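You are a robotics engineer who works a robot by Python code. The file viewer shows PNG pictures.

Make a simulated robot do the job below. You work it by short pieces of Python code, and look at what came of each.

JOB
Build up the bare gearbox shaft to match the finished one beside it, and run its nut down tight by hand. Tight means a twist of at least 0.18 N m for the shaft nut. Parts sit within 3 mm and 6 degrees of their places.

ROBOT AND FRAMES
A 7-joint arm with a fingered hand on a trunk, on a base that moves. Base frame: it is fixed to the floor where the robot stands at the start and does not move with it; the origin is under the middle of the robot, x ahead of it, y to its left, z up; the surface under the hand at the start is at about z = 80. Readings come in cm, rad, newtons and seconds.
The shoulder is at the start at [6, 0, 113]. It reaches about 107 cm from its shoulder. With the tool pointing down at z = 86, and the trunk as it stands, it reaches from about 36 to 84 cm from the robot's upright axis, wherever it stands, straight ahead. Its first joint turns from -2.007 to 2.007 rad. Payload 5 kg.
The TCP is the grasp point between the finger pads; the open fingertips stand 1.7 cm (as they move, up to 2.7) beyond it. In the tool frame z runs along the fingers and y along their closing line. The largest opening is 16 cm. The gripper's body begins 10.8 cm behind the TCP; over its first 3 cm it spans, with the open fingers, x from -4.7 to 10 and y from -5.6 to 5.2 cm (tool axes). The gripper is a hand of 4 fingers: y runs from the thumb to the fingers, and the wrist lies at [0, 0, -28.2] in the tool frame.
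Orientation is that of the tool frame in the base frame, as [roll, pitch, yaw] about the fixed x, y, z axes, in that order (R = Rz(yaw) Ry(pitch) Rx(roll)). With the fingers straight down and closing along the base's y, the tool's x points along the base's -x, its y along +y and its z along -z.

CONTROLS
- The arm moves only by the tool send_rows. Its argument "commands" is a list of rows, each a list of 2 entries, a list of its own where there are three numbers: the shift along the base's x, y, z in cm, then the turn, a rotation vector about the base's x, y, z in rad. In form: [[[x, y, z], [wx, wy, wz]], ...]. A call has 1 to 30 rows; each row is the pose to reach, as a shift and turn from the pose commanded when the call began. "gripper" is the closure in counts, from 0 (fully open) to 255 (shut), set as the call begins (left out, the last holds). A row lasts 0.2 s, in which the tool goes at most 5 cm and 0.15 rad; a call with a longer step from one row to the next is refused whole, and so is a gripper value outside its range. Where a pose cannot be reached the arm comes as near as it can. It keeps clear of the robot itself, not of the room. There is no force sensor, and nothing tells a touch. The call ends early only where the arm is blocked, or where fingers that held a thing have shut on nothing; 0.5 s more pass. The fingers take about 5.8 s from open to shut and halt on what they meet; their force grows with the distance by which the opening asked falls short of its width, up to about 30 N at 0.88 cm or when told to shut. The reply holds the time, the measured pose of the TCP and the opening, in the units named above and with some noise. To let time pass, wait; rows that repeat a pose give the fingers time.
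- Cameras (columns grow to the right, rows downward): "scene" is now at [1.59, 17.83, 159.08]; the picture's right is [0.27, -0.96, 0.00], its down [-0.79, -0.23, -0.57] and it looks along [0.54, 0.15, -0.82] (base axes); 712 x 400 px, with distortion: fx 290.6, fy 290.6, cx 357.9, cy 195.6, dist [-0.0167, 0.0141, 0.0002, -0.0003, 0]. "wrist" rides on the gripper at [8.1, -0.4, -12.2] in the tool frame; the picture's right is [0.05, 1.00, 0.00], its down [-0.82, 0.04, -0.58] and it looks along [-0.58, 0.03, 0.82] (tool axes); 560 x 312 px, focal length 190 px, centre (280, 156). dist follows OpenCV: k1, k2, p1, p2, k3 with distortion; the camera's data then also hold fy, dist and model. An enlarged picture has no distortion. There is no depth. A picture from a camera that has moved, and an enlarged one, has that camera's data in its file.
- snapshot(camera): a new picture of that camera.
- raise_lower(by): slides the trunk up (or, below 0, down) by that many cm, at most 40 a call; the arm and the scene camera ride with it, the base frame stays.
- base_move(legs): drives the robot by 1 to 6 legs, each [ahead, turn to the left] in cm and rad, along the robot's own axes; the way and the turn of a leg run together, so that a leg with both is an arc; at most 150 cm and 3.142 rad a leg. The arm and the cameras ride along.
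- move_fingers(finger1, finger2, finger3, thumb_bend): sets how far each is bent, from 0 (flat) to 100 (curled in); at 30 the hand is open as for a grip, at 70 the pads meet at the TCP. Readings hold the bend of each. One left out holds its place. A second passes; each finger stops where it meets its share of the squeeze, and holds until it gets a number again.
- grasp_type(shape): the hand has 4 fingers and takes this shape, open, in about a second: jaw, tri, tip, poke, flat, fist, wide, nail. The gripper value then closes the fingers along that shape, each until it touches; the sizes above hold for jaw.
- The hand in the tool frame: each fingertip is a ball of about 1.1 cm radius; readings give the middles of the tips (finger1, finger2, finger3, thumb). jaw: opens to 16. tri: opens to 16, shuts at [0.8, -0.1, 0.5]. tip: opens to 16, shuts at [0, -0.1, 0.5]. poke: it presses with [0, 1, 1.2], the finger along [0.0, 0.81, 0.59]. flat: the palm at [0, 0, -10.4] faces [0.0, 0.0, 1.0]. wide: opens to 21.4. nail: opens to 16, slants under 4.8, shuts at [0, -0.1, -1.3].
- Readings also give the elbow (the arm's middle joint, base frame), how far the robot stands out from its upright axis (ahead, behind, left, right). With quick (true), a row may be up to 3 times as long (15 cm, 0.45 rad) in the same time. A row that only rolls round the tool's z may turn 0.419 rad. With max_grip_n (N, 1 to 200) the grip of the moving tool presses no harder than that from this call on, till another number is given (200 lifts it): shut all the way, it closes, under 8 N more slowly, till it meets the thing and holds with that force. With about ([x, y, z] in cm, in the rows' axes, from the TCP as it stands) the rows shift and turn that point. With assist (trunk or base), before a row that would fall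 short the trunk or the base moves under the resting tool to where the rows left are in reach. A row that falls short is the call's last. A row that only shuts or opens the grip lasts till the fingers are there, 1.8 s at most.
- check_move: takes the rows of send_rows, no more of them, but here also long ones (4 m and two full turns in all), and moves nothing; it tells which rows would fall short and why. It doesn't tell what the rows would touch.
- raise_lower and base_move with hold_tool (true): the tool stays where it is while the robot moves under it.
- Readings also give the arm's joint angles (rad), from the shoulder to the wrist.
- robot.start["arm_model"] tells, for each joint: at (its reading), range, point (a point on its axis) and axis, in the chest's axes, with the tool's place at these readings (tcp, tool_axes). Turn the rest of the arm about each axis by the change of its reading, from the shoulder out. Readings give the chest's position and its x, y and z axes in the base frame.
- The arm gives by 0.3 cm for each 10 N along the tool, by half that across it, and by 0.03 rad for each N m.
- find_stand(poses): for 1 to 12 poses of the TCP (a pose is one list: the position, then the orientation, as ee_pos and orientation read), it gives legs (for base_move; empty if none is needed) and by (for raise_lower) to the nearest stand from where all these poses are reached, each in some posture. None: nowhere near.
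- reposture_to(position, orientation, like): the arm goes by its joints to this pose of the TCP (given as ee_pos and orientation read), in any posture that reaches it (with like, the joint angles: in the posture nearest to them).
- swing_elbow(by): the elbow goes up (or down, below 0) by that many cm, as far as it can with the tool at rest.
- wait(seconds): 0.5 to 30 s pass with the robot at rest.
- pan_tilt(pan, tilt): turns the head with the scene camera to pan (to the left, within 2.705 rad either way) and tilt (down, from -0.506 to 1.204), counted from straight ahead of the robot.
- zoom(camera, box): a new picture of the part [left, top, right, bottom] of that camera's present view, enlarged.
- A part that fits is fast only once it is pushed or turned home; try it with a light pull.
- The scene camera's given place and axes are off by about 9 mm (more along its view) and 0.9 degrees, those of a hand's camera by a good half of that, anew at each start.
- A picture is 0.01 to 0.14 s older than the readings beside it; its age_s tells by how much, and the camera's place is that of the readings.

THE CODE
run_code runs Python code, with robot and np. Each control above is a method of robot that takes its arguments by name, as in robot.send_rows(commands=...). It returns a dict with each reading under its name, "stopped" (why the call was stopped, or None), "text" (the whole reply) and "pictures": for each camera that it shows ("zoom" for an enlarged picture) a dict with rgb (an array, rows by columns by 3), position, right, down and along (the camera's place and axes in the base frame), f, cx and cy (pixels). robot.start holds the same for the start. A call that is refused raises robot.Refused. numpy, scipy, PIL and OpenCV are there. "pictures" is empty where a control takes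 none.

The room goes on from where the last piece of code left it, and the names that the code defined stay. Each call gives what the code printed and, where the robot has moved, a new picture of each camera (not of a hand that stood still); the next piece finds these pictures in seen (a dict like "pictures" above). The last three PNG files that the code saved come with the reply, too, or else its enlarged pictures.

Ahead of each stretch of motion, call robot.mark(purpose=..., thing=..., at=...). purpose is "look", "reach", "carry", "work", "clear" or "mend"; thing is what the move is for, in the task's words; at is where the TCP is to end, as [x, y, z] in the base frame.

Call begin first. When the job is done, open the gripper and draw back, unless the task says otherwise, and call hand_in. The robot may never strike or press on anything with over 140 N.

Request:
begin()

```text
The code runs in /workdir/runs/start0.
time: 0.0
ee_pos: [59.63, 20.12, 112.8]
orientation: [3.139, 0.0, 3.141]
opening: 16.02
shape: jaw
bend: [30.0, 30.0, 30.0, 30.0]
fingertips: [[3.03, 8.97, 0.6], [-0.02, 9.02, 0.66], [-2.96, 8.97, 0.68], [0.09, -9.21, 0.32]]
joint angles: [-0.349, 0.386, 0.012, 1.445, -0.464, 1.56, -1.669]
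elbow: [23.18, 6.45, 147.45]
trunk travel left (down, up): [-73.9, 25.1]
robot x, y, heading: [-0.21, 0.19, -0.0]
stands out: [64.7, 30.2, 34.5, 34.5]
chest position: [-0.0, -0.1, 113.09]
chest axes: [[1.0, 0.0, -0.0001], [0.0, 1.0, -0.0001], [0.0001, 0.0001, 1.0]]
head pan, tilt: [0.278, 0.969]
at 0 s; pictures: scene, wrist
```

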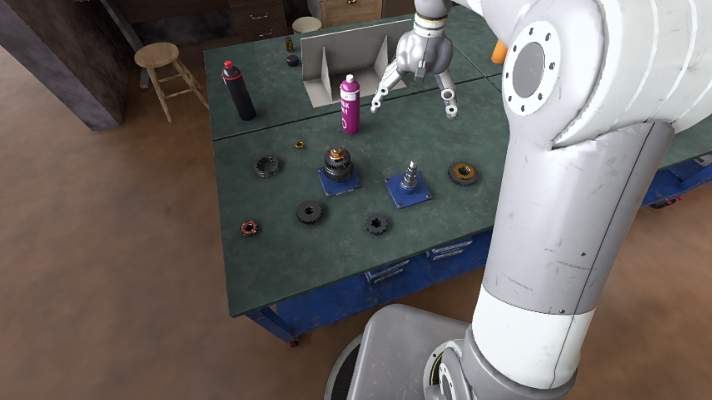

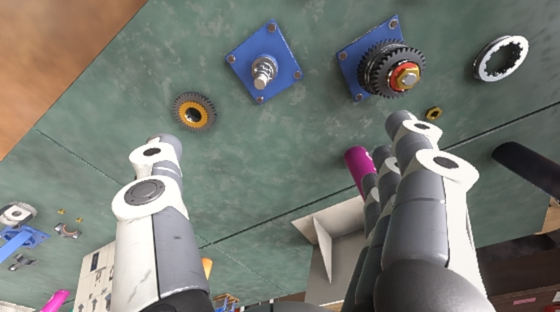

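```python
from PIL import Image
import cv2, json
print(robot.start.keys())
print(robot.start['arm_model'])
for k,v in robot.start['pictures'].items():
    print(k,{a:b for a,b in v.items() if a!='rgb'})
def zoom(cam,box,name=None):
    r=robot.zoom(camera=cam,box=box)
    p=r['pictures']['zoom']
    if name: Image.fromarray(p['rgb']).save(name+'.png')
    return p
z1=zoom('scene',[220,110,500,267],'z1')
z2=zoom('scene',[280,135,400,202],'z2')
z3=zoom('scene',[370,148,490,215],'z3')
print({a:b for a,b in z1.items() if a!='rgb'}, z1['rgb'].shape)
```

```text
dict_keys(['stopped', 'text', 'time', 'ee_pos', 'orientation', 'opening', 'shape', 'bend', 'fingertips', 'joint angles', 'elbow', 'trunk travel left (down, up)', 'robot x, y, heading', 'stands out', 'chest position', 'chest axes', 'head pan, tilt', 'pictures', 'arm_model'])
{'at': [-0.34976, 0.38572, 0.01134, 1.44548, -0.46443, 1.56085, -1.66906], 'range': [[-1.95477, 1.95477], [-0.31416, 2.70526], [-2.56563, 2.56563], [0.03491, 2.56563], [-2.86234, 2.86234], [-2.86234, 2.86234], [-3.00197, 3.00197]], 'point': [[5.99, -0.01, -9.99], [5.99, -0.01, 0.01], [10.1, 1.48, 10.76], [23.09, 6.27, 34.37], [35.42, 10.91, 34.95], [59.58, 20.04, 28.07], [59.59, 20.04, 21.07]], 'axis': [[0.0001, 0.0001, -1.0], [-0.3427, 0.9395, 0.0001], [0.3534, 0.1288, 0.9266], [-0.3525, 0.9358, 0.0044], [0.9039, 0.3417, -0.2574], [0.0852, 0.8618, -0.5001], [0.0003, 0.0, -1.0]], 'slides': [False, False, False, False, False, False, False], 'tcp': [59.59, 20.05, -0.1], 'tool_axes': [[-1.0, 0.0, -0.0003], [0.0, 1.0, 0.0], [0.0003, 0.0, -1.0]]}
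scene {'position': array([  1.59,  17.83, 159.08]), 'right': array([ 2.733e-01, -9.619e-01,  1.000e-04]), 'down': array([-0.793 , -0.2254, -0.5661]), 'along': array([ 0.5445,  0.1546, -0.8244]), 'f': 290.6, 'cx': 357.9, 'cy': 195.6, 'fy': 290.6, 'dist': array([-0.0167,  0.0141,  0.0002, -0.0003,  0.    ]), 'model': 'radial', 'age_s': 0.03}
wrist {'position': array([ 51.34,  19.65, 125.14]), 'right': array([-0.0528,  0.9986,  0.0019]), 'down': array([0.8148, 0.042 , 0.5783]), 'along': array([ 0.5775,  0.032 , -0.8158]), 'f': 189.6, 'cx': 280.0, 'cy': 156.0, 'age_s': 0.023}
{'position': array([  1.59,  17.83, 159.08]), 'right': array([ 2.733e-01, -9.619e-01,  1.000e-04]), 'down': array([-0.793 , -0.2254, -0.5661]), 'along': array([ 0.5445,  0.1546, -0.8244]), 'f': 733.2, 'cx': 350.4, 'cy': 216.9, 'age_s': 0.03} (398, 712, 3)
at 0 s; pictures: z1.png, z2.png, z3.png
```

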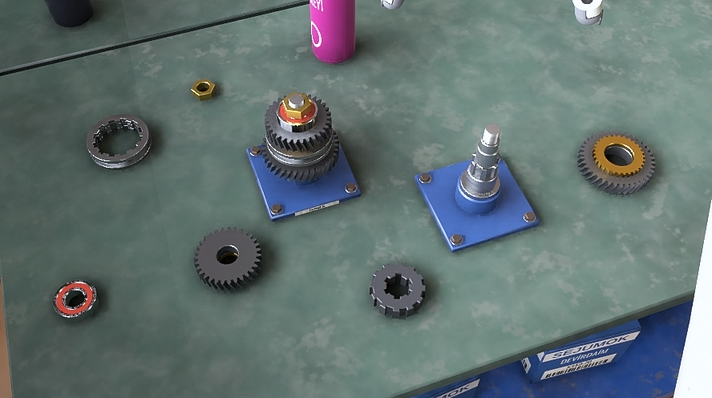

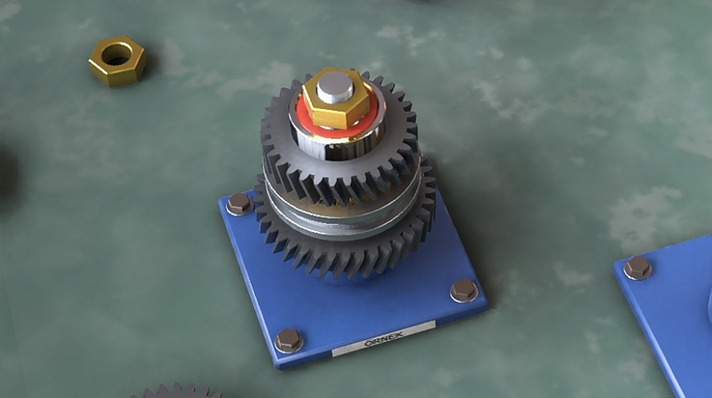

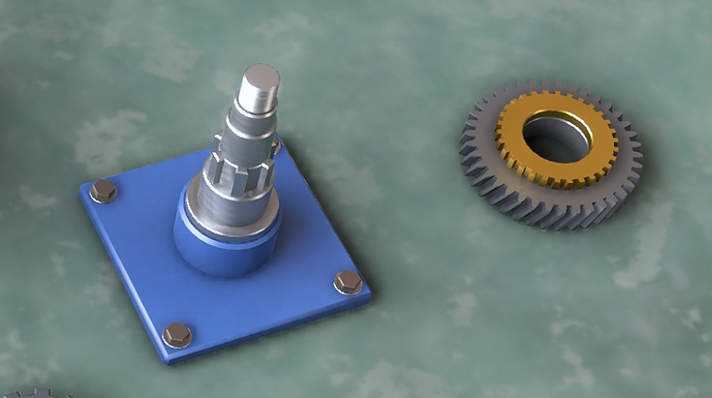

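```python
def zc(cam,c,w,name=None):
    H={'scene':400/712,'wrist':312/560}[cam]
    W,Hh={'scene':(712,400),'wrist':(560,312)}[cam]
    h=w*H
    l=min(max(c[0]-w/2,0),W-w); t=min(max(c[1]-h/2,0),Hh-h)
    return zoom(cam,[int(round(l)),int(round(t)),int(round(l+w)),int(round(t+h))],name)
S={}
cs={'hub':(377,225),'gear2':(310,212),'bearing':(249,228),'sleeve':(267,166),'nut':(300,145),'gear1':(463,173),'shaft':(410,180),'ref':(339,168)}
for k,c in cs.items():
    S[k]=zc('scene',c,100 if k in('shaft','ref') else 64)
    print(k,S[k]['rgb'].shape,S[k]['f'],S[k]['cx'],S[k]['cy'])
def mont(ps,name,cols=2):
    ims=[p['rgb'] if isinstance(p,dict) else p for p in ps]
    h=max(i.shape[0] for i in ims); w=max(i.shape[1] for i in ims)
    rows=(len(ims)+cols-1)//cols
    M=np.zeros((rows*h,cols*w,3),np.uint8)
    for n,i in enumerate(ims):
        M[n//cols*h:n//cols*h+i.shape[0],n%cols*w:n%cols*w+i.shape[1]]=i
    Image.fromarray(M).save(name+'.png')
mont([S[k] for k in ['hub','gear2','bearing','sleeve']],'m1')
mont([S[k] for k in ['nut','gear1','shaft','ref']],'m2')
W0={}
for k,c in {'gear1':(194,110),'shaft':(264,65),'ref':(385,65),'sleeve':(500,60),'nut':(434,112)}.items():
    W0[k]=zc('wrist',c,160 if k in('shaft','ref') else 100)
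mont([W0[k] for k in ['gear1','shaft','ref','sleeve']],'m3')
```

```text
hub (398, 712, 3) 3201.0 145.1 -125.3
gear2 (398, 712, 3) 3208.4 885.1 17.5
bearing (398, 712, 3) 3193.6 1555.4 -158.1
sleeve (398, 712, 3) 3201.0 1358.9 525.6
nut (398, 712, 3) 3193.6 993.3 755.8
gear1 (398, 712, 3) 3193.6 -802.7 448.1
shaft (398, 712, 3) 2057.7 -14.0 309.4
ref (398, 712, 3) 2060.8 490.1 394.6
at 0 s; pictures: m1.png, m2.png, m3.png
```

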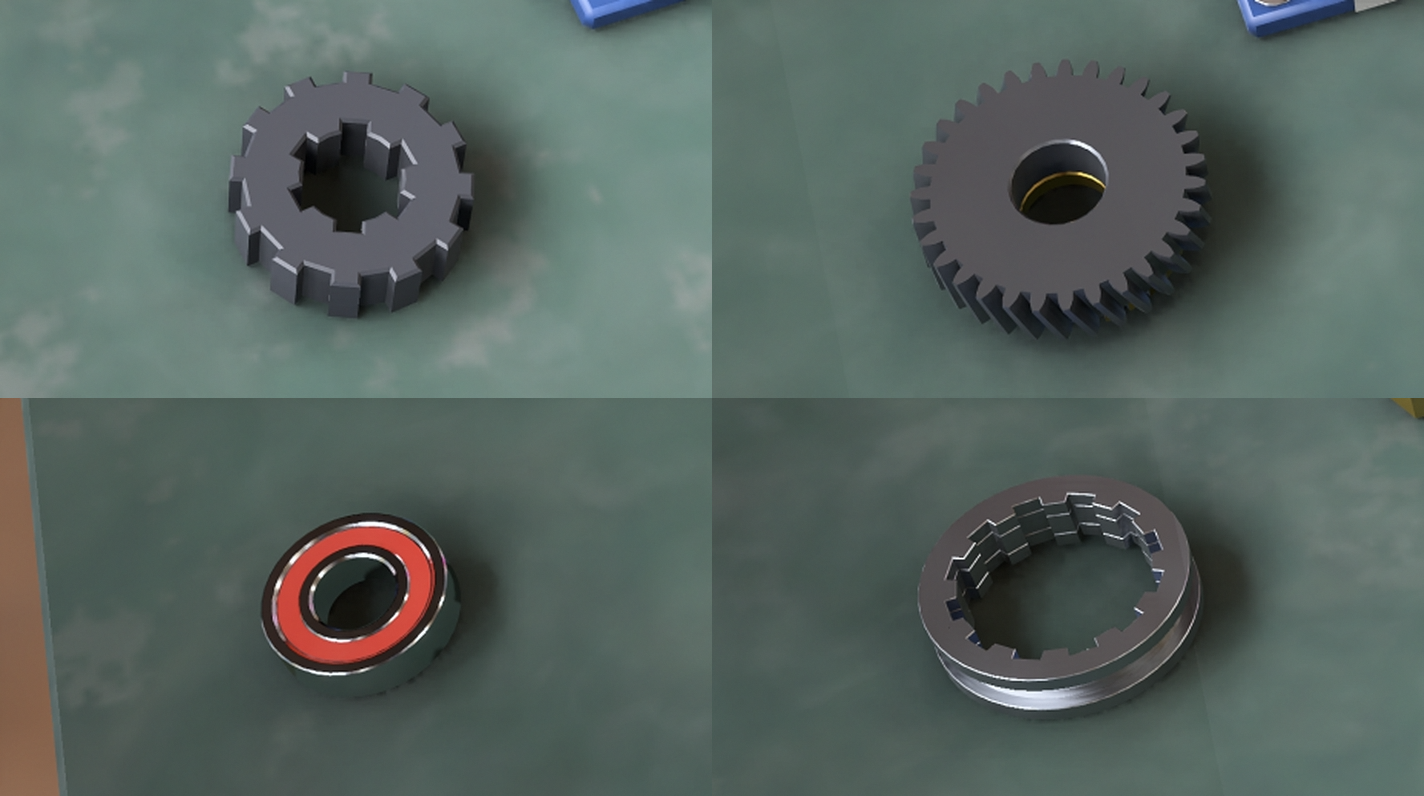

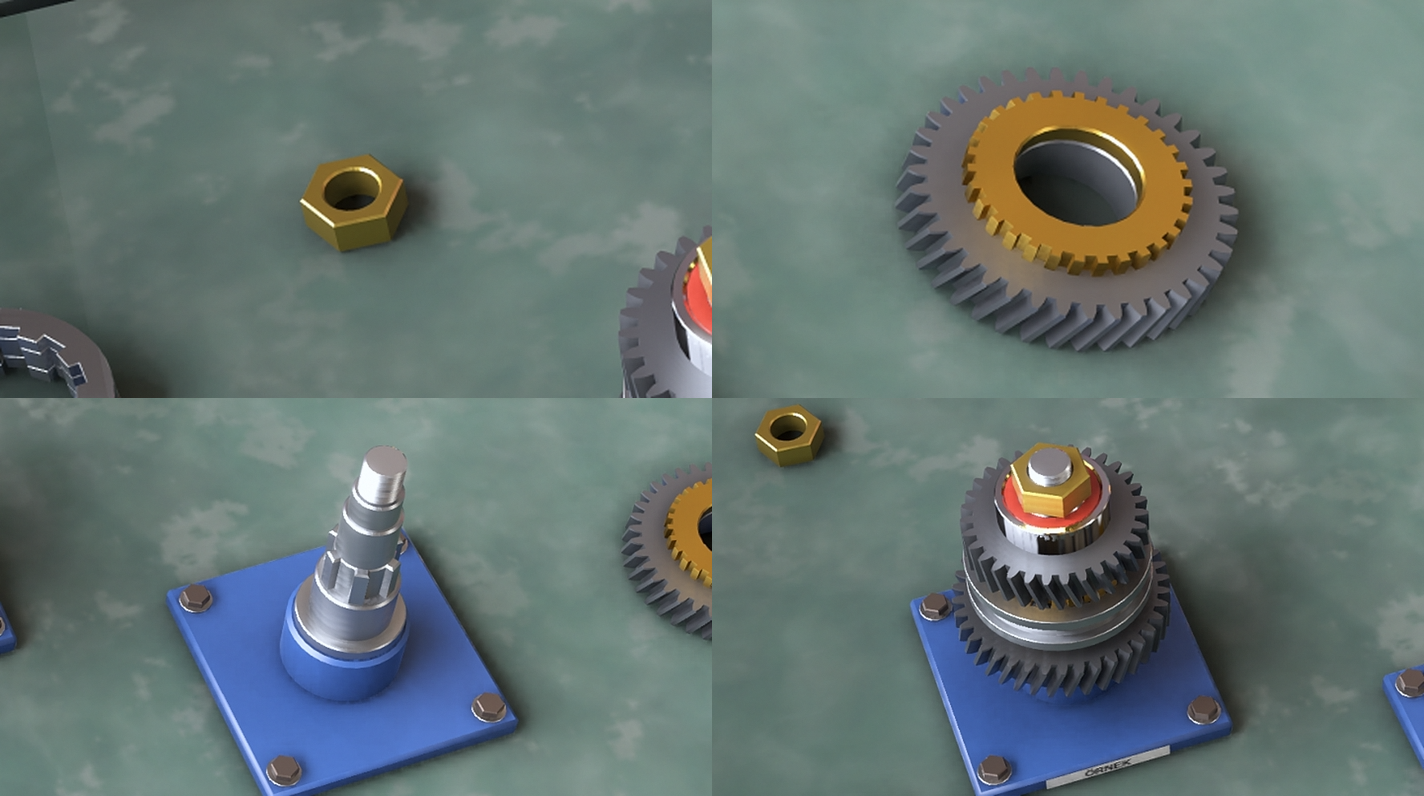

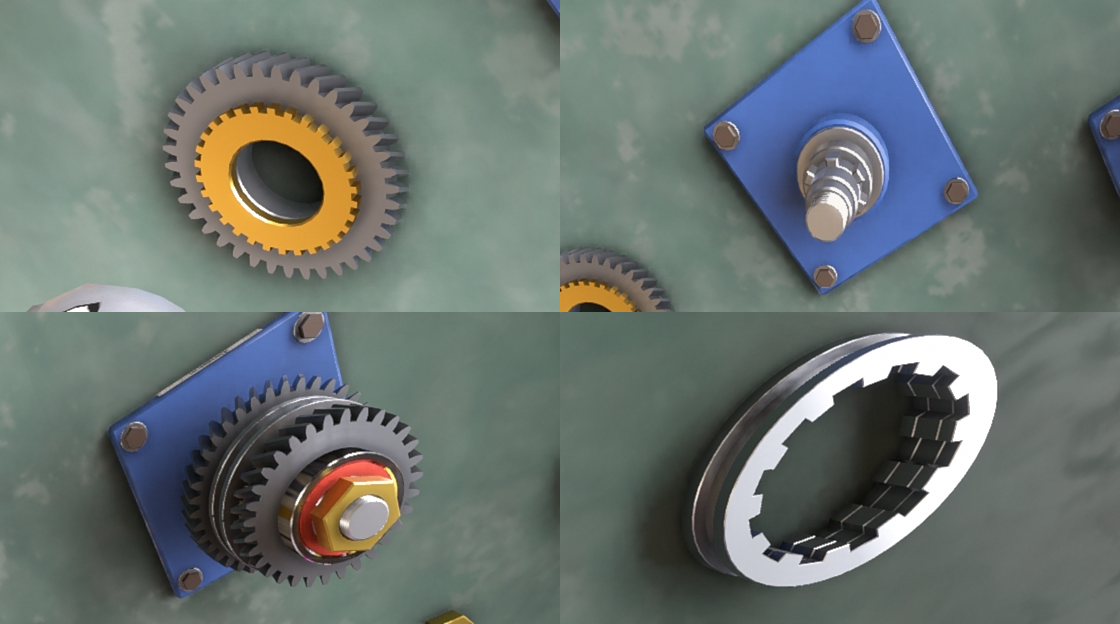

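```python
import time, pickle
from scipy.spatial.transform import Rotation as Rot
from scipy.optimize import least_squares
SZ={'scene':(712,400),'wrist':(560,312)}
def mosaic(cam,box,mag=6):
    W,H=SZ[cam]; tw=int(np.ceil(W/mag)); th=int(round(tw*H/W))
    l,t,r,b=box
    nx=max(1,int(np.ceil((r-l-4)/(tw-4)))); ny=max(1,int(np.ceil((b-t-4)/(th-4))))
    xs=np.linspace(l,max(l,r-tw),nx).round().astype(int); ys=np.linspace(t,max(t,b-th),ny).round().astype(int)
    tiles=[]
    for y in ys:
        for x in xs:
            x=min(x,W-tw); y=min(y,H-th)
            tiles.append(zoom(cam,[int(x),int(y),int(x+tw),int(y+th)]))
    f=np.mean([p['f'] for p in tiles])
    x0=min((0-p['cx'])/p['f'] for p in tiles); x1=max((p['rgb'].shape[1]-p['cx'])/p['f'] for p in tiles)
    y0=min((0-p['cy'])/p['f'] for p in tiles); y1=max((p['rgb'].shape[0]-p['cy'])/p['f'] for p in tiles)
    cx=-x0*f; cy=-y0*f; w=int((x1-x0)*f); h=int((y1-y0)*f)
    acc=np.zeros((h,w,3),np.float32); wt=np.zeros((h,w),np.float32)
    for p in tiles:
        s=f/p['f']
        # continuous coords: pixel centre = index+0.5
        A=np.array([[s,0,cx-s*p['cx']+0.5*s-0.5],[0,s,cy-s*p['cy']+0.5*s-0.5]])
        hh,ww=p['rgb'].shape[:2]
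        m=np.minimum.outer(np.minimum(np.arange(hh),np.arange(hh)[::-1]),np.minimum(np.arange(ww),np.arange(ww)[::-1])).clip(0,12).astype(np.float32)
        mw=cv2.warpAffine(m,A,(w,h))
        acc+=cv2.warpAffine(p['rgb'].astype(np.float32),A,(w,h),flags=cv2.INTER_CUBIC,borderMode=cv2.BORDER_REPLICATE)*mw[...,None]; wt+=mw
    out={k:np.mean([p[k] for p in tiles],0) for k in('position','right','down','along')}
    out['spread']=np.std([p['position'] for p in tiles],0)
    out.update(rgb=(acc/np.maximum(wt,1e-6)[...,None]).clip(0,255).astype(np.uint8),f=f,cx=cx,cy=cy,cam=cam)
    return out
t0=time.time()
MS0=mosaic('scene',[215,95,500,270]); print(time.time()-t0,MS0['rgb'].shape,MS0['spread'])
MW0=mosaic('wrist',[100,0,560,170]); print(time.time()-t0,MW0['rgb'].shape,MW0['spread'])
Image.fromarray(MS0['rgb']).save('a.png');Image.fromarray(MW0['rgb']).save('b.png')
r=robot.snapshot(camera='wrist'); print(r['text']); print(r.keys())
print({a:b for a,b in MS0.items() if a!='rgb'});print({a:b for a,b in MW0.items() if a!='rgb'})
```

```text
6.334923982620239 (1039, 1699, 3) [0. 0. 0.]
16.63402795791626 (1013, 2740, 3) [0.00000000e+00 7.10542736e-15 1.42108547e-14]
taken
dict_keys(['stopped', 'text', 'taken', 'pictures'])
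{'position': array([  1.59,  17.83, 159.08]), 'right': array([ 2.733e-01, -9.619e-01,  1.000e-04]), 'down': array([-0.793 , -0.2254, -0.5661]), 'along': array([ 0.5445,  0.1546, -0.8244]), 'spread': array([0., 0., 0.]), 'f': np.float64(1718.0222222222221), 'cx': np.float64(851.4411853581039), 'cy': np.float64(597.804273304507), 'cam': 'scene'}
{'position': array([ 51.34,  19.65, 125.14]), 'right': array([-0.0528,  0.9986,  0.0019]), 'down': array([0.8148, 0.042 , 0.5783]), 'along': array([ 0.5775,  0.032 , -0.8158]), 'spread': array([0.00000000e+00, 7.10542736e-15, 1.42108547e-14]), 'f': np.float64(1129.7), 'cx': np.float64(1072.3), 'cy': np.float64(929.4), 'cam': 'wrist'}
at 0 s; pictures: a.png
```

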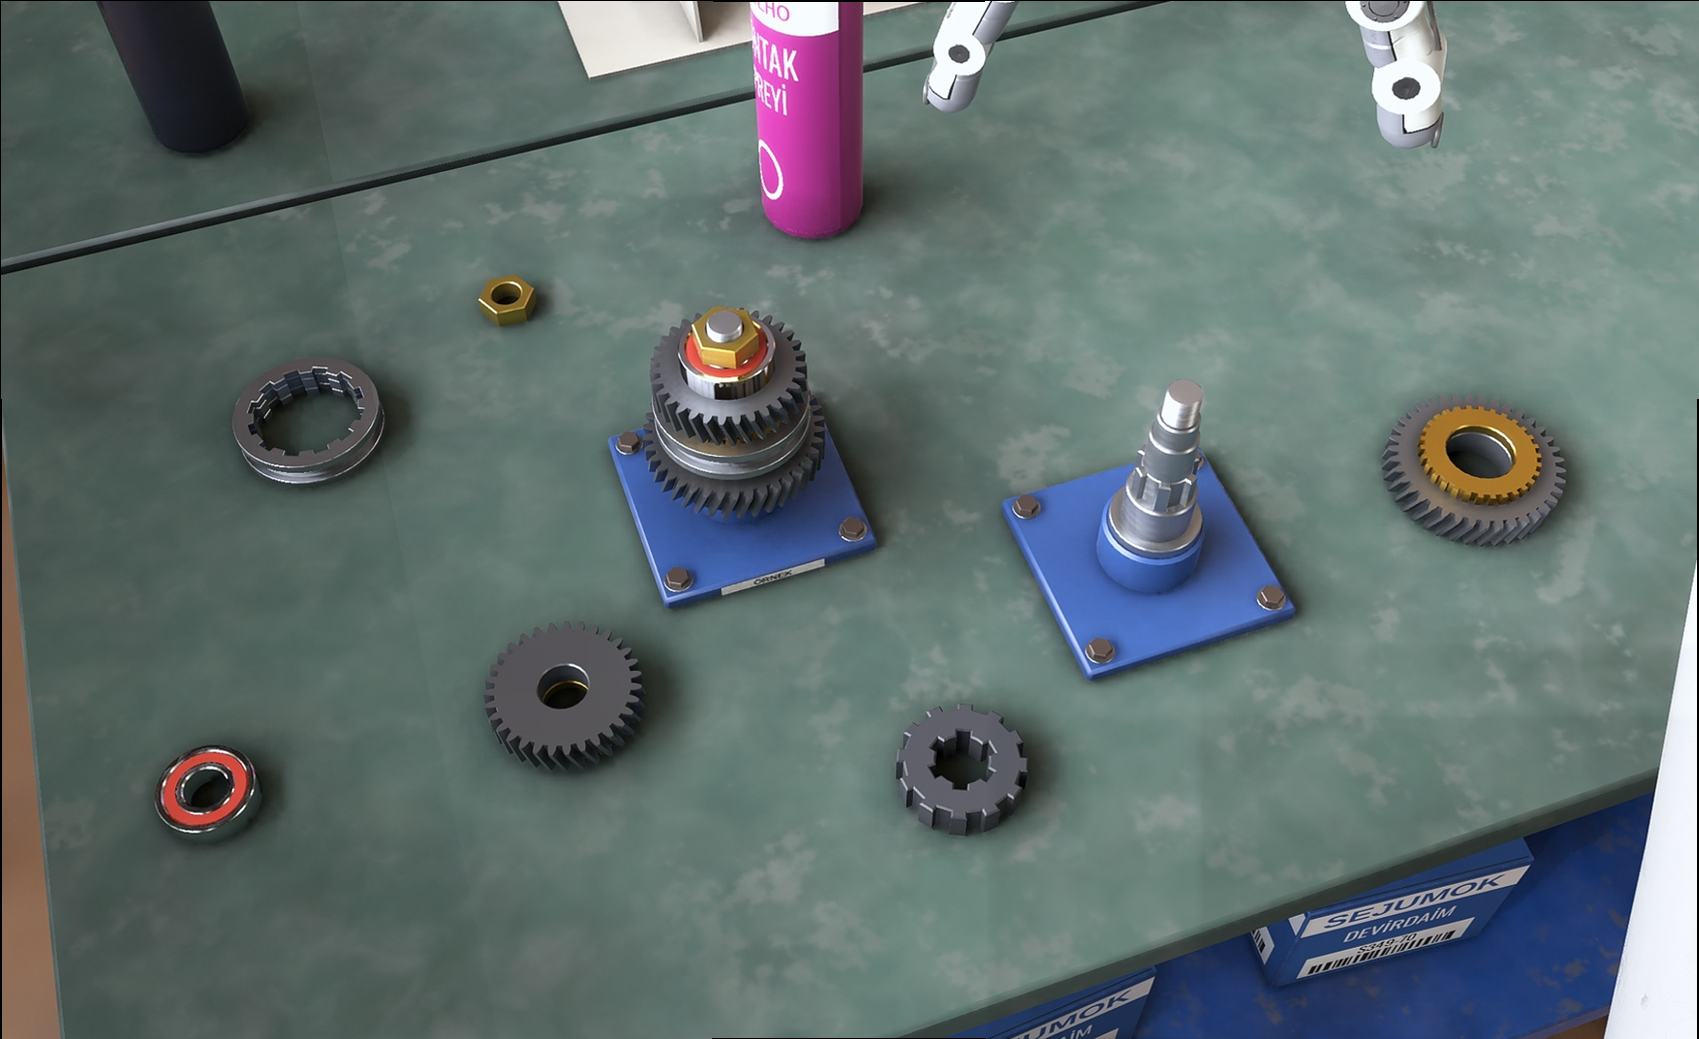

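View /workdir/runs/start0/b.png

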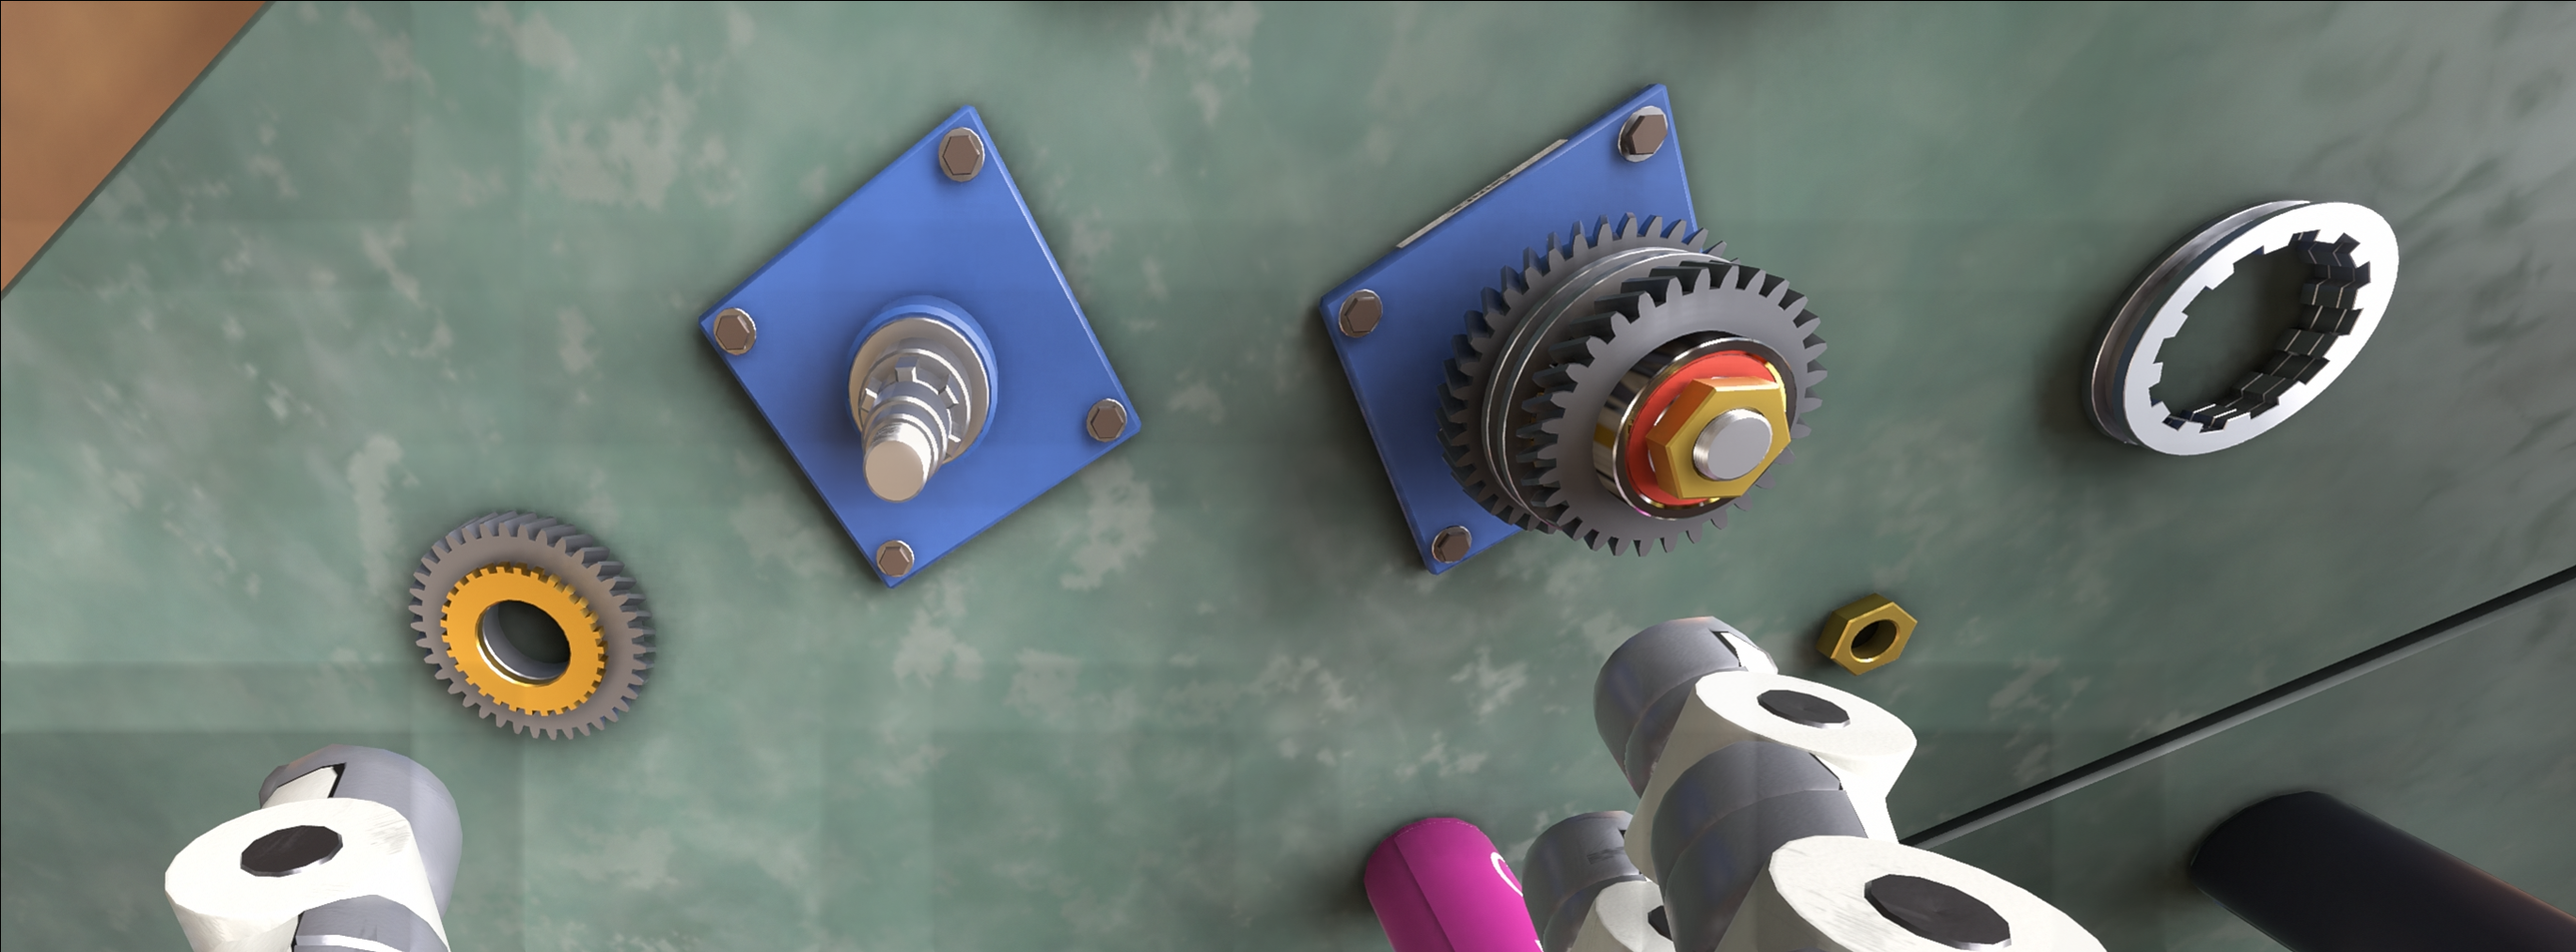

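```python
def camR(p):
    M=np.stack([p['right'],p['down'],p['along']],1); U,_,Vt=np.linalg.svd(M); return U@Vt
def proj(p,X):
    Y=(np.asarray(X,float)-p['position'])@camR(p)
    return np.stack([p['f']*Y[...,0]/Y[...,2]+p['cx'],p['f']*Y[...,1]/Y[...,2]+p['cy']],-1)
def ray(p,uv):
    uv=np.asarray(uv,float)
    d=np.stack([(uv[...,0]-p['cx'])/p['f'],(uv[...,1]-p['cy'])/p['f'],np.ones(uv.shape[:-1])],-1)@camR(p).T
    return d/np.linalg.norm(d,axis=-1,keepdims=True)
def onz(p,uv,z):
    d=ray(p,uv); return p['position']+d*((z-p['position'][2])/d[...,2])[...,None]
def tri(*pu):
    A=np.zeros((3,3));b=np.zeros(3)
    for p,uv in pu:
        d=ray(p,uv);P=np.eye(3)-np.outer(d,d);A+=P;b+=P@p['position']
    X=np.linalg.solve(A,b)
    return X,[np.round(proj(p,X)-uv,1) for p,uv in pu]
def adj(p,d):
    R=camR(p); q=dict(p); q['position']=p['position']+R@d[:3]; R2=R@Rot.from_rotvec(d[3:6]).as_matrix()
    q['right'],q['down'],q['along']=R2.T; return q
def ortho(p,x0,x1,y0,y1,z,s):
    # rows: x decreasing, cols: y decreasing (view from the robot)
    xs=x1-(np.arange(int((x1-x0)*s))+.5)/s; ys=y1-(np.arange(int((y1-y0)*s))+.5)/s
    X=np.stack([*np.meshgrid(xs,ys,indexing='ij'),np.full((len(xs),len(ys)),float(z))],-1)
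    uv=(proj(p,X)-.5).astype(np.float32)
    uv[((X-p['position'])@p['along'])<1]=-10
    return cv2.remap(p['rgb'],uv[...,0],uv[...,1],cv2.INTER_CUBIC),X
k=2740/2576
for n,a,b in [('shaft top',(1185,391),(893,468)),('ref top',(724,324),(1739,444)),('bolt',(1100,648),(960,155)),('bolt',(1271,595),(732,332)),('bolt',(1026,505),(1106,421)),('rbolt',(853,527),(1362,312)),('rbolt',(677,577),(1648,132)),('gear1',(1481,450),(521,643)),('nut',(506,292),(1876,640))]:
    print(n,tri((MS0,a),(MW0,np.array(b)*k)))
A,XA=ortho(MS0,25,90,-15,70,80,12);B,_=ortho(MW0,25,90,-15,70,80,12)
mont([A,B],'a',cols=1)
```

```text
shaft top (array([58.76627782, 17.27030843, 96.72869047]), [array([3.1, 0.1]), array([ 6.1, -0.7])])
ref top (array([57.54040924, 40.05694488, 95.48320953]), [array([6.1, 7.6]), array([17.2, 10.4])])
bolt (array([52.31642168, 18.4154156 , 83.06022422]), [array([4.1, 0.6]), array([ 7. , -0.2])])
bolt (array([57.907681  , 10.3960416 , 83.42356959]), [array([ 1.8, -0.2]), array([ 2.7, -0.6])])
bolt (array([60.20447056, 24.11798611, 83.40091882]), [array([5.1, 1.6]), array([8.4, 0.9])])
rbolt (array([56.25599704, 32.91570165, 83.04138781]), [array([6.1, 3.6]), array([11.4,  3.2])])
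rbolt (array([50.62714369, 41.25104201, 82.55898865]), [array([6.4, 5.2]), array([13.9,  5.1])])
gear1 (array([69.54149588,  0.93380669, 84.98450173]), [array([-3. ,  1.4]), array([-4.1,  2.4])])
nut (array([67.84389803, 58.41505527, 82.39485924]), [array([4.7, 8.4]), array([11.4,  9.9])])
at 0 s; pictures: a.png
```

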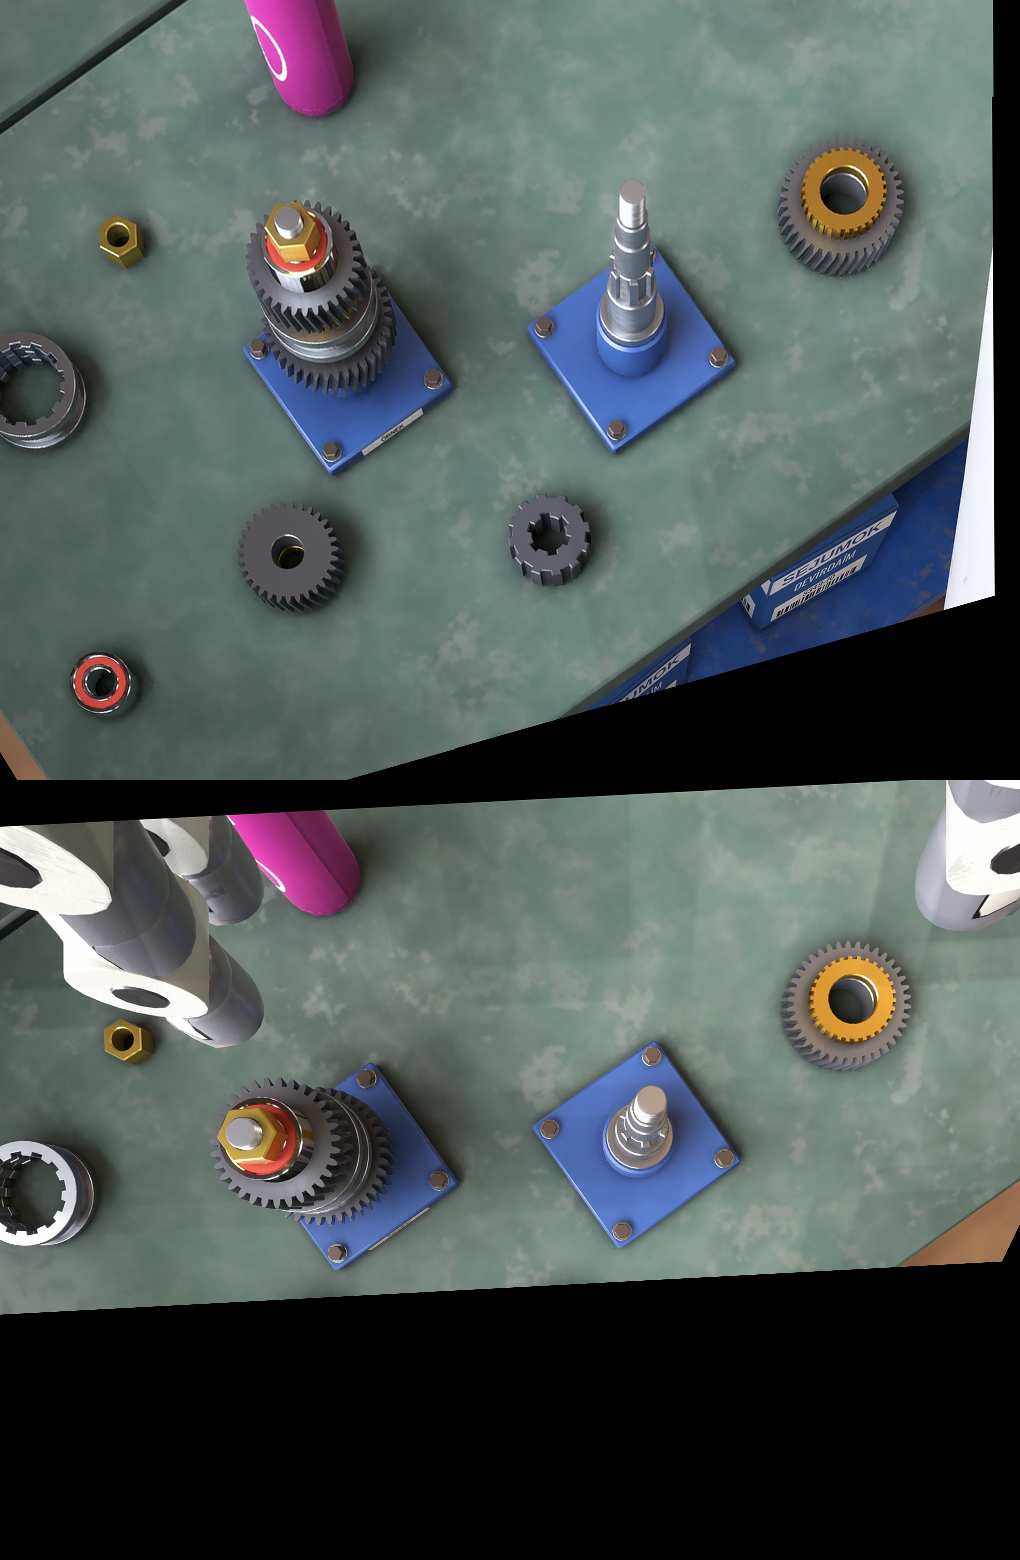

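```python
def tablemask(im):
    f=cv2.GaussianBlur(im,(0,0),1).astype(np.float32); r,g,b=f[...,0],f[...,1],f[...,2]
    m=(g>r+1)&(g>b+1)&(g>50)&(b>0.75*g)&(g<200)
    return m
def hp(im,s):
    g=np.log(im[...,0].astype(np.float32)+10)
    return cv2.GaussianBlur(g,(0,0),0.06*s)-cv2.GaussianBlur(g,(0,0),0.5*s)
def match(p,q,z,box=(25,90,-15,75),s=20,half=1.6,search=2.5,step=2.0,thr=0.75):
    A,X=ortho(p,*box,z,s);B,_=ortho(q,*box,z,s)
    ma=tablemask(A);mb=tablemask(B);a=hp(A,s);b=hp(B,s)
    h=int(half*s);sr=int(search*s);out=[]
    for i in range(h+sr+8,a.shape[0]-h-sr-8,int(step*s)):
        for j in range(h+sr+8,a.shape[1]-h-sr-8,int(step*s)):
            if ma[i-h-6:i+h+7,j-h-6:j+h+7].mean()<0.98: continue
            T=a[i-h:i+h+1,j-h:j+h+1]
            if T.std()<0.008: continue
            C=cv2.matchTemplate(b[i-h-sr:i+h+sr+1,j-h-sr:j+h+sr+1],T,cv2.TM_CCOEFF_NORMED)
            ii,jj=np.unravel_index(C.argmax(),C.shape)
            if C[ii,jj]<thr or min(ii,jj)==0 or max(ii,jj)==2*sr: continue
            i2,j2=i+ii-sr,j+jj-sr
            if mb[i2-h-6:i2+h+7,j2-h-6:j2+h+7].mean()<0.98: continue
            n=C[ii-1:ii+2,jj-1:jj+2].astype(float)
            g=np.array([n[2,1]-n[0,1],n[1,2]-n[1,0]])/2
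            hxy=(n[2,2]+n[0,0]-n[0,2]-n[2,0])/4
            Hh=np.array([[n[2,1]+n[0,1]-2*n[1,1],hxy],[hxy,n[1,2]+n[1,0]-2*n[1,1]]])
            ev=np.linalg.eigvalsh(-Hh)
            if ev[0]<=0 or ev[1]/ev[0]>6: continue
            d=-np.linalg.solve(Hh,g)
            Xa=X[i,j];Xb=Xa-np.array([(ii-sr+d[0])/s,(jj-sr+d[1])/s,0])
            out.append(np.r_[proj(p,Xa),proj(q,Xb),C[ii,jj]])
    return np.array(out)
m=match(MS0,MW0,81.5); print(m.shape)
pts=[((1185,391),(893,468)),((724,324),(1739,444)),((959,53),(1803,708)),((1405,89),(291,851))]
def fit2(m):
    def res(x):
        p=adj(MS0,x[:6]);q=adj(MW0,x[6:12]);z=x[12]
        r=[((onz(p,m[:,:2],z)-onz(q,m[:,2:4],z))[:,:2]/0.03).ravel(),x[:3]/[.5,.5,.9],x[3:6]/0.01,x[6:9]/[.3,.3,.5],x[9:12]/0.006]
        for a,b in pts[:2]:
            d1=ray(p,a);d2=ray(q,np.array(b)*k);n=np.cross(d1,d2);n/=np.linalg.norm(n)
            r.append([n@(p['position']-q['position'])/0.05])
        return np.concatenate(r)
    s=least_squares(res,np.r_[np.zeros(12),81],loss='soft_l1')
    print(s.x.round(4),np.sqrt(np.diag(np.linalg.inv(s.jac.T@s.jac))).round(4),np.median(np.abs(s.fun))*.03,s.fun[-14:].round(2))
    return s.x
x=fit2(m)
m=match(adj(MS0,x[:6]),adj(MW0,x[6:12]),x[12],search=.5,step=1.5);print(m.shape)
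x=fit2(m)
PS=adj(MS0,x[:6]);PW=adj(MW0,x[6:12]);ZT=x[12]
for n,a,b in [('shaft top',(1185,391),(893,468)),('ref top',(724,324),(1739,444)),('bolt',(1100,648),(960,155)),('bolt',(1271,595),(732,332)),('bolt',(1026,505),(1106,421)),('rbolt',(853,527),(1362,312)),('rbolt',(677,577),(1648,132)),('gear1',(1481,450),(521,643)),('nut',(506,292),(1876,640)),('f1',*pts[2]),('th',*pts[3])]:
    print(n,tri((PS,a),(PW,np.array(b)*k)))
```

```text
(298, 5)
[ 5.938600e+00 -9.976200e+00  2.748170e+01 -8.500000e-03 -2.800000e-03
  9.000000e-04  1.434000e-01 -2.853000e-01 -4.644000e-01  3.900000e-03
 -6.000000e-04  1.500000e-03  1.028994e+02] [9.2980e-01 1.6312e+00 4.1774e+00 9.0000e-04 3.1000e-03 4.4000e-03
 3.5000e-01 4.8630e-01 7.9720e-01 1.3000e-03 3.1000e-03 4.3000e-03
 3.4316e+00] 0.0063549097410984245 [ 11.88 -19.95  30.54  -0.85  -0.28   0.09   0.48  -0.95  -0.93   0.65
  -0.1    0.25   0.45   0.26]
(77, 5)
[ 4.9660e-01  1.2200e-02  8.4390e-01 -7.1000e-03 -2.6000e-03  1.3000e-03
  1.2580e-01 -1.7000e-02 -2.6350e-01  1.6000e-03 -1.1000e-03  2.2000e-03
  8.0912e+01] [0.4265 0.3963 1.0572 0.0012 0.003  0.0043 0.3155 0.2809 0.5786 0.0018
 0.003  0.0043 1.0596] 0.010958472535209651 [ 0.99  0.02  0.94 -0.71 -0.26  0.13  0.42 -0.06 -0.53  0.27 -0.19  0.36
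  0.75  0.52]
shaft top (array([58.92921103, 17.11998045, 95.5034362 ]), [array([0.4, 0. ]), array([ 0.7, -0.1])])
ref top (array([57.23241957, 39.90152074, 95.28657974]), [array([0.2, 0.2]), array([0.5, 0.3])])
bolt (array([52.10457209, 18.32399555, 82.28381615]), [array([0.7, 0.1]), array([ 1.1, -0. ])])
bolt (array([57.84877053, 10.18022227, 82.36502727]), [array([ 0.9, -0.1]), array([ 1.3, -0.3])])
bolt (array([60.24317798, 24.10407751, 82.25384813]), [array([0.7, 0.2]), array([1.2, 0.1])])
rbolt (array([56.071999  , 32.91745766, 82.39059932]), [array([0.4, 0.3]), array([0.8, 0.2])])
rbolt (array([50.32789442, 41.15265129, 82.30999899]), [array([0.4, 0.3]), array([0.8, 0.3])])
gear1 (array([69.83190317,  0.48734818, 83.63104022]), [array([ 0., -0.]), array([ 0., -0.])])
nut (array([67.41719226, 58.0708656 , 82.3400081 ]), [array([0.3, 0.5]), array([0.6, 0.6])])
f1 (array([ 55.84042497,  28.53332044, 115.11577609]), [array([0.4, 0.9]), array([2.8, 2.6])])
th (array([ 58.54049951,  11.75058814, 115.01992663]), [array([-0.1,  0.1]), array([-0.3,  0.4])])
at 0 s; pictures: none, as the robot has not moved
```

```python
m=match(PS,PW,ZT,search=.5,step=1.5);print(m.shape)
def fit2(m):
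    def res(x):
        p=adj(MS0,x[:6]);q=adj(MW0,x[6:12]);z=x[12]
        e=(proj(p,onz(q,m[:,2:4],z))-m[:,:2]).ravel()/0.5
        e=np.sign(e)*np.sqrt(2*(np.sqrt(1+e*e)-1))
        r=[e,x[:3]/[.5,.5,.9],x[3:6]/0.01,x[6:9]/[.3,.3,.5],x[9:12]/0.006]
        for a,b in pts[:2]:
            d1=ray(p,a);d2=ray(q,np.array(b)*k);n=np.cross(d1,d2);n/=np.linalg.norm(n)
            r.append([n@(p['position']-q['position'])/0.05])
        return np.concatenate(r)
    s=least_squares(res,np.r_[np.zeros(12),81],x_scale=[1,1,1,.01,.01,.01]*2+[1])
    print(s.x.round(4),np.sqrt(np.diag(np.linalg.inv(s.jac.T@s.jac))).round(4),np.median(np.abs(s.fun))*.5,s.fun[-14:].round(2))
    return s.x
np.set_printoptions(suppress=True,linewidth=160,precision=4)
x=fit2(m);PS=adj(MS0,x[:6]);PW=adj(MW0,x[6:12]);ZT=x[12]
SH=tri((PS,pts[0][0]),(PW,np.array(pts[0][1])*k))[0];RF=tri((PS,pts[1][0]),(PW,np.array(pts[1][1])*k))[0];print(SH,RF,ZT)
def crop(p,X,w,mag=3,h=None):
    h=h or w
    c=proj(p,X) if len(X)==3 else np.array(X); l=int(c[0]-w/2);t=int(c[1]-h/2)
    A=np.array([[mag,0,-l*mag+.5*mag-.5],[0,mag,-t*mag+.5*mag-.5]],float)
    q=dict(p);q.update(rgb=cv2.warpAffine(p['rgb'],A,(int(w*mag),int(h*mag)),flags=cv2.INTER_CUBIC),f=p['f']*mag,cx=(p['cx']-l)*mag,cy=(p['cy']-t)*mag);return q
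c1=crop(PS,SH-[0,0,7],160,5,250);c2=crop(PW,SH-[0,0,7],200,5,250)
mont([c1,c2],'a')
```

```text
(519, 5)
[ 0.3217  0.2331  0.0904 -0.0084 -0.0026  0.0017  0.1271  0.062  -0.0691  0.0038 -0.001   0.0024 80.0335] [0.327  0.3478 0.7629 0.0004 0.0027 0.0039 0.2654 0.2716 0.4819 0.0005 0.0027 0.0039 0.8825] 0.12192843567313702 [ 0.64  0.47  0.1  -0.84 -0.26  0.17  0.42  0.21 -0.14  0.64 -0.17  0.4   0.86  0.48]
[59.1729 17.0903 94.8557] [57.4467 40.2588 94.6476] 80.03351709684941
at 0 s; pictures: a.png
```

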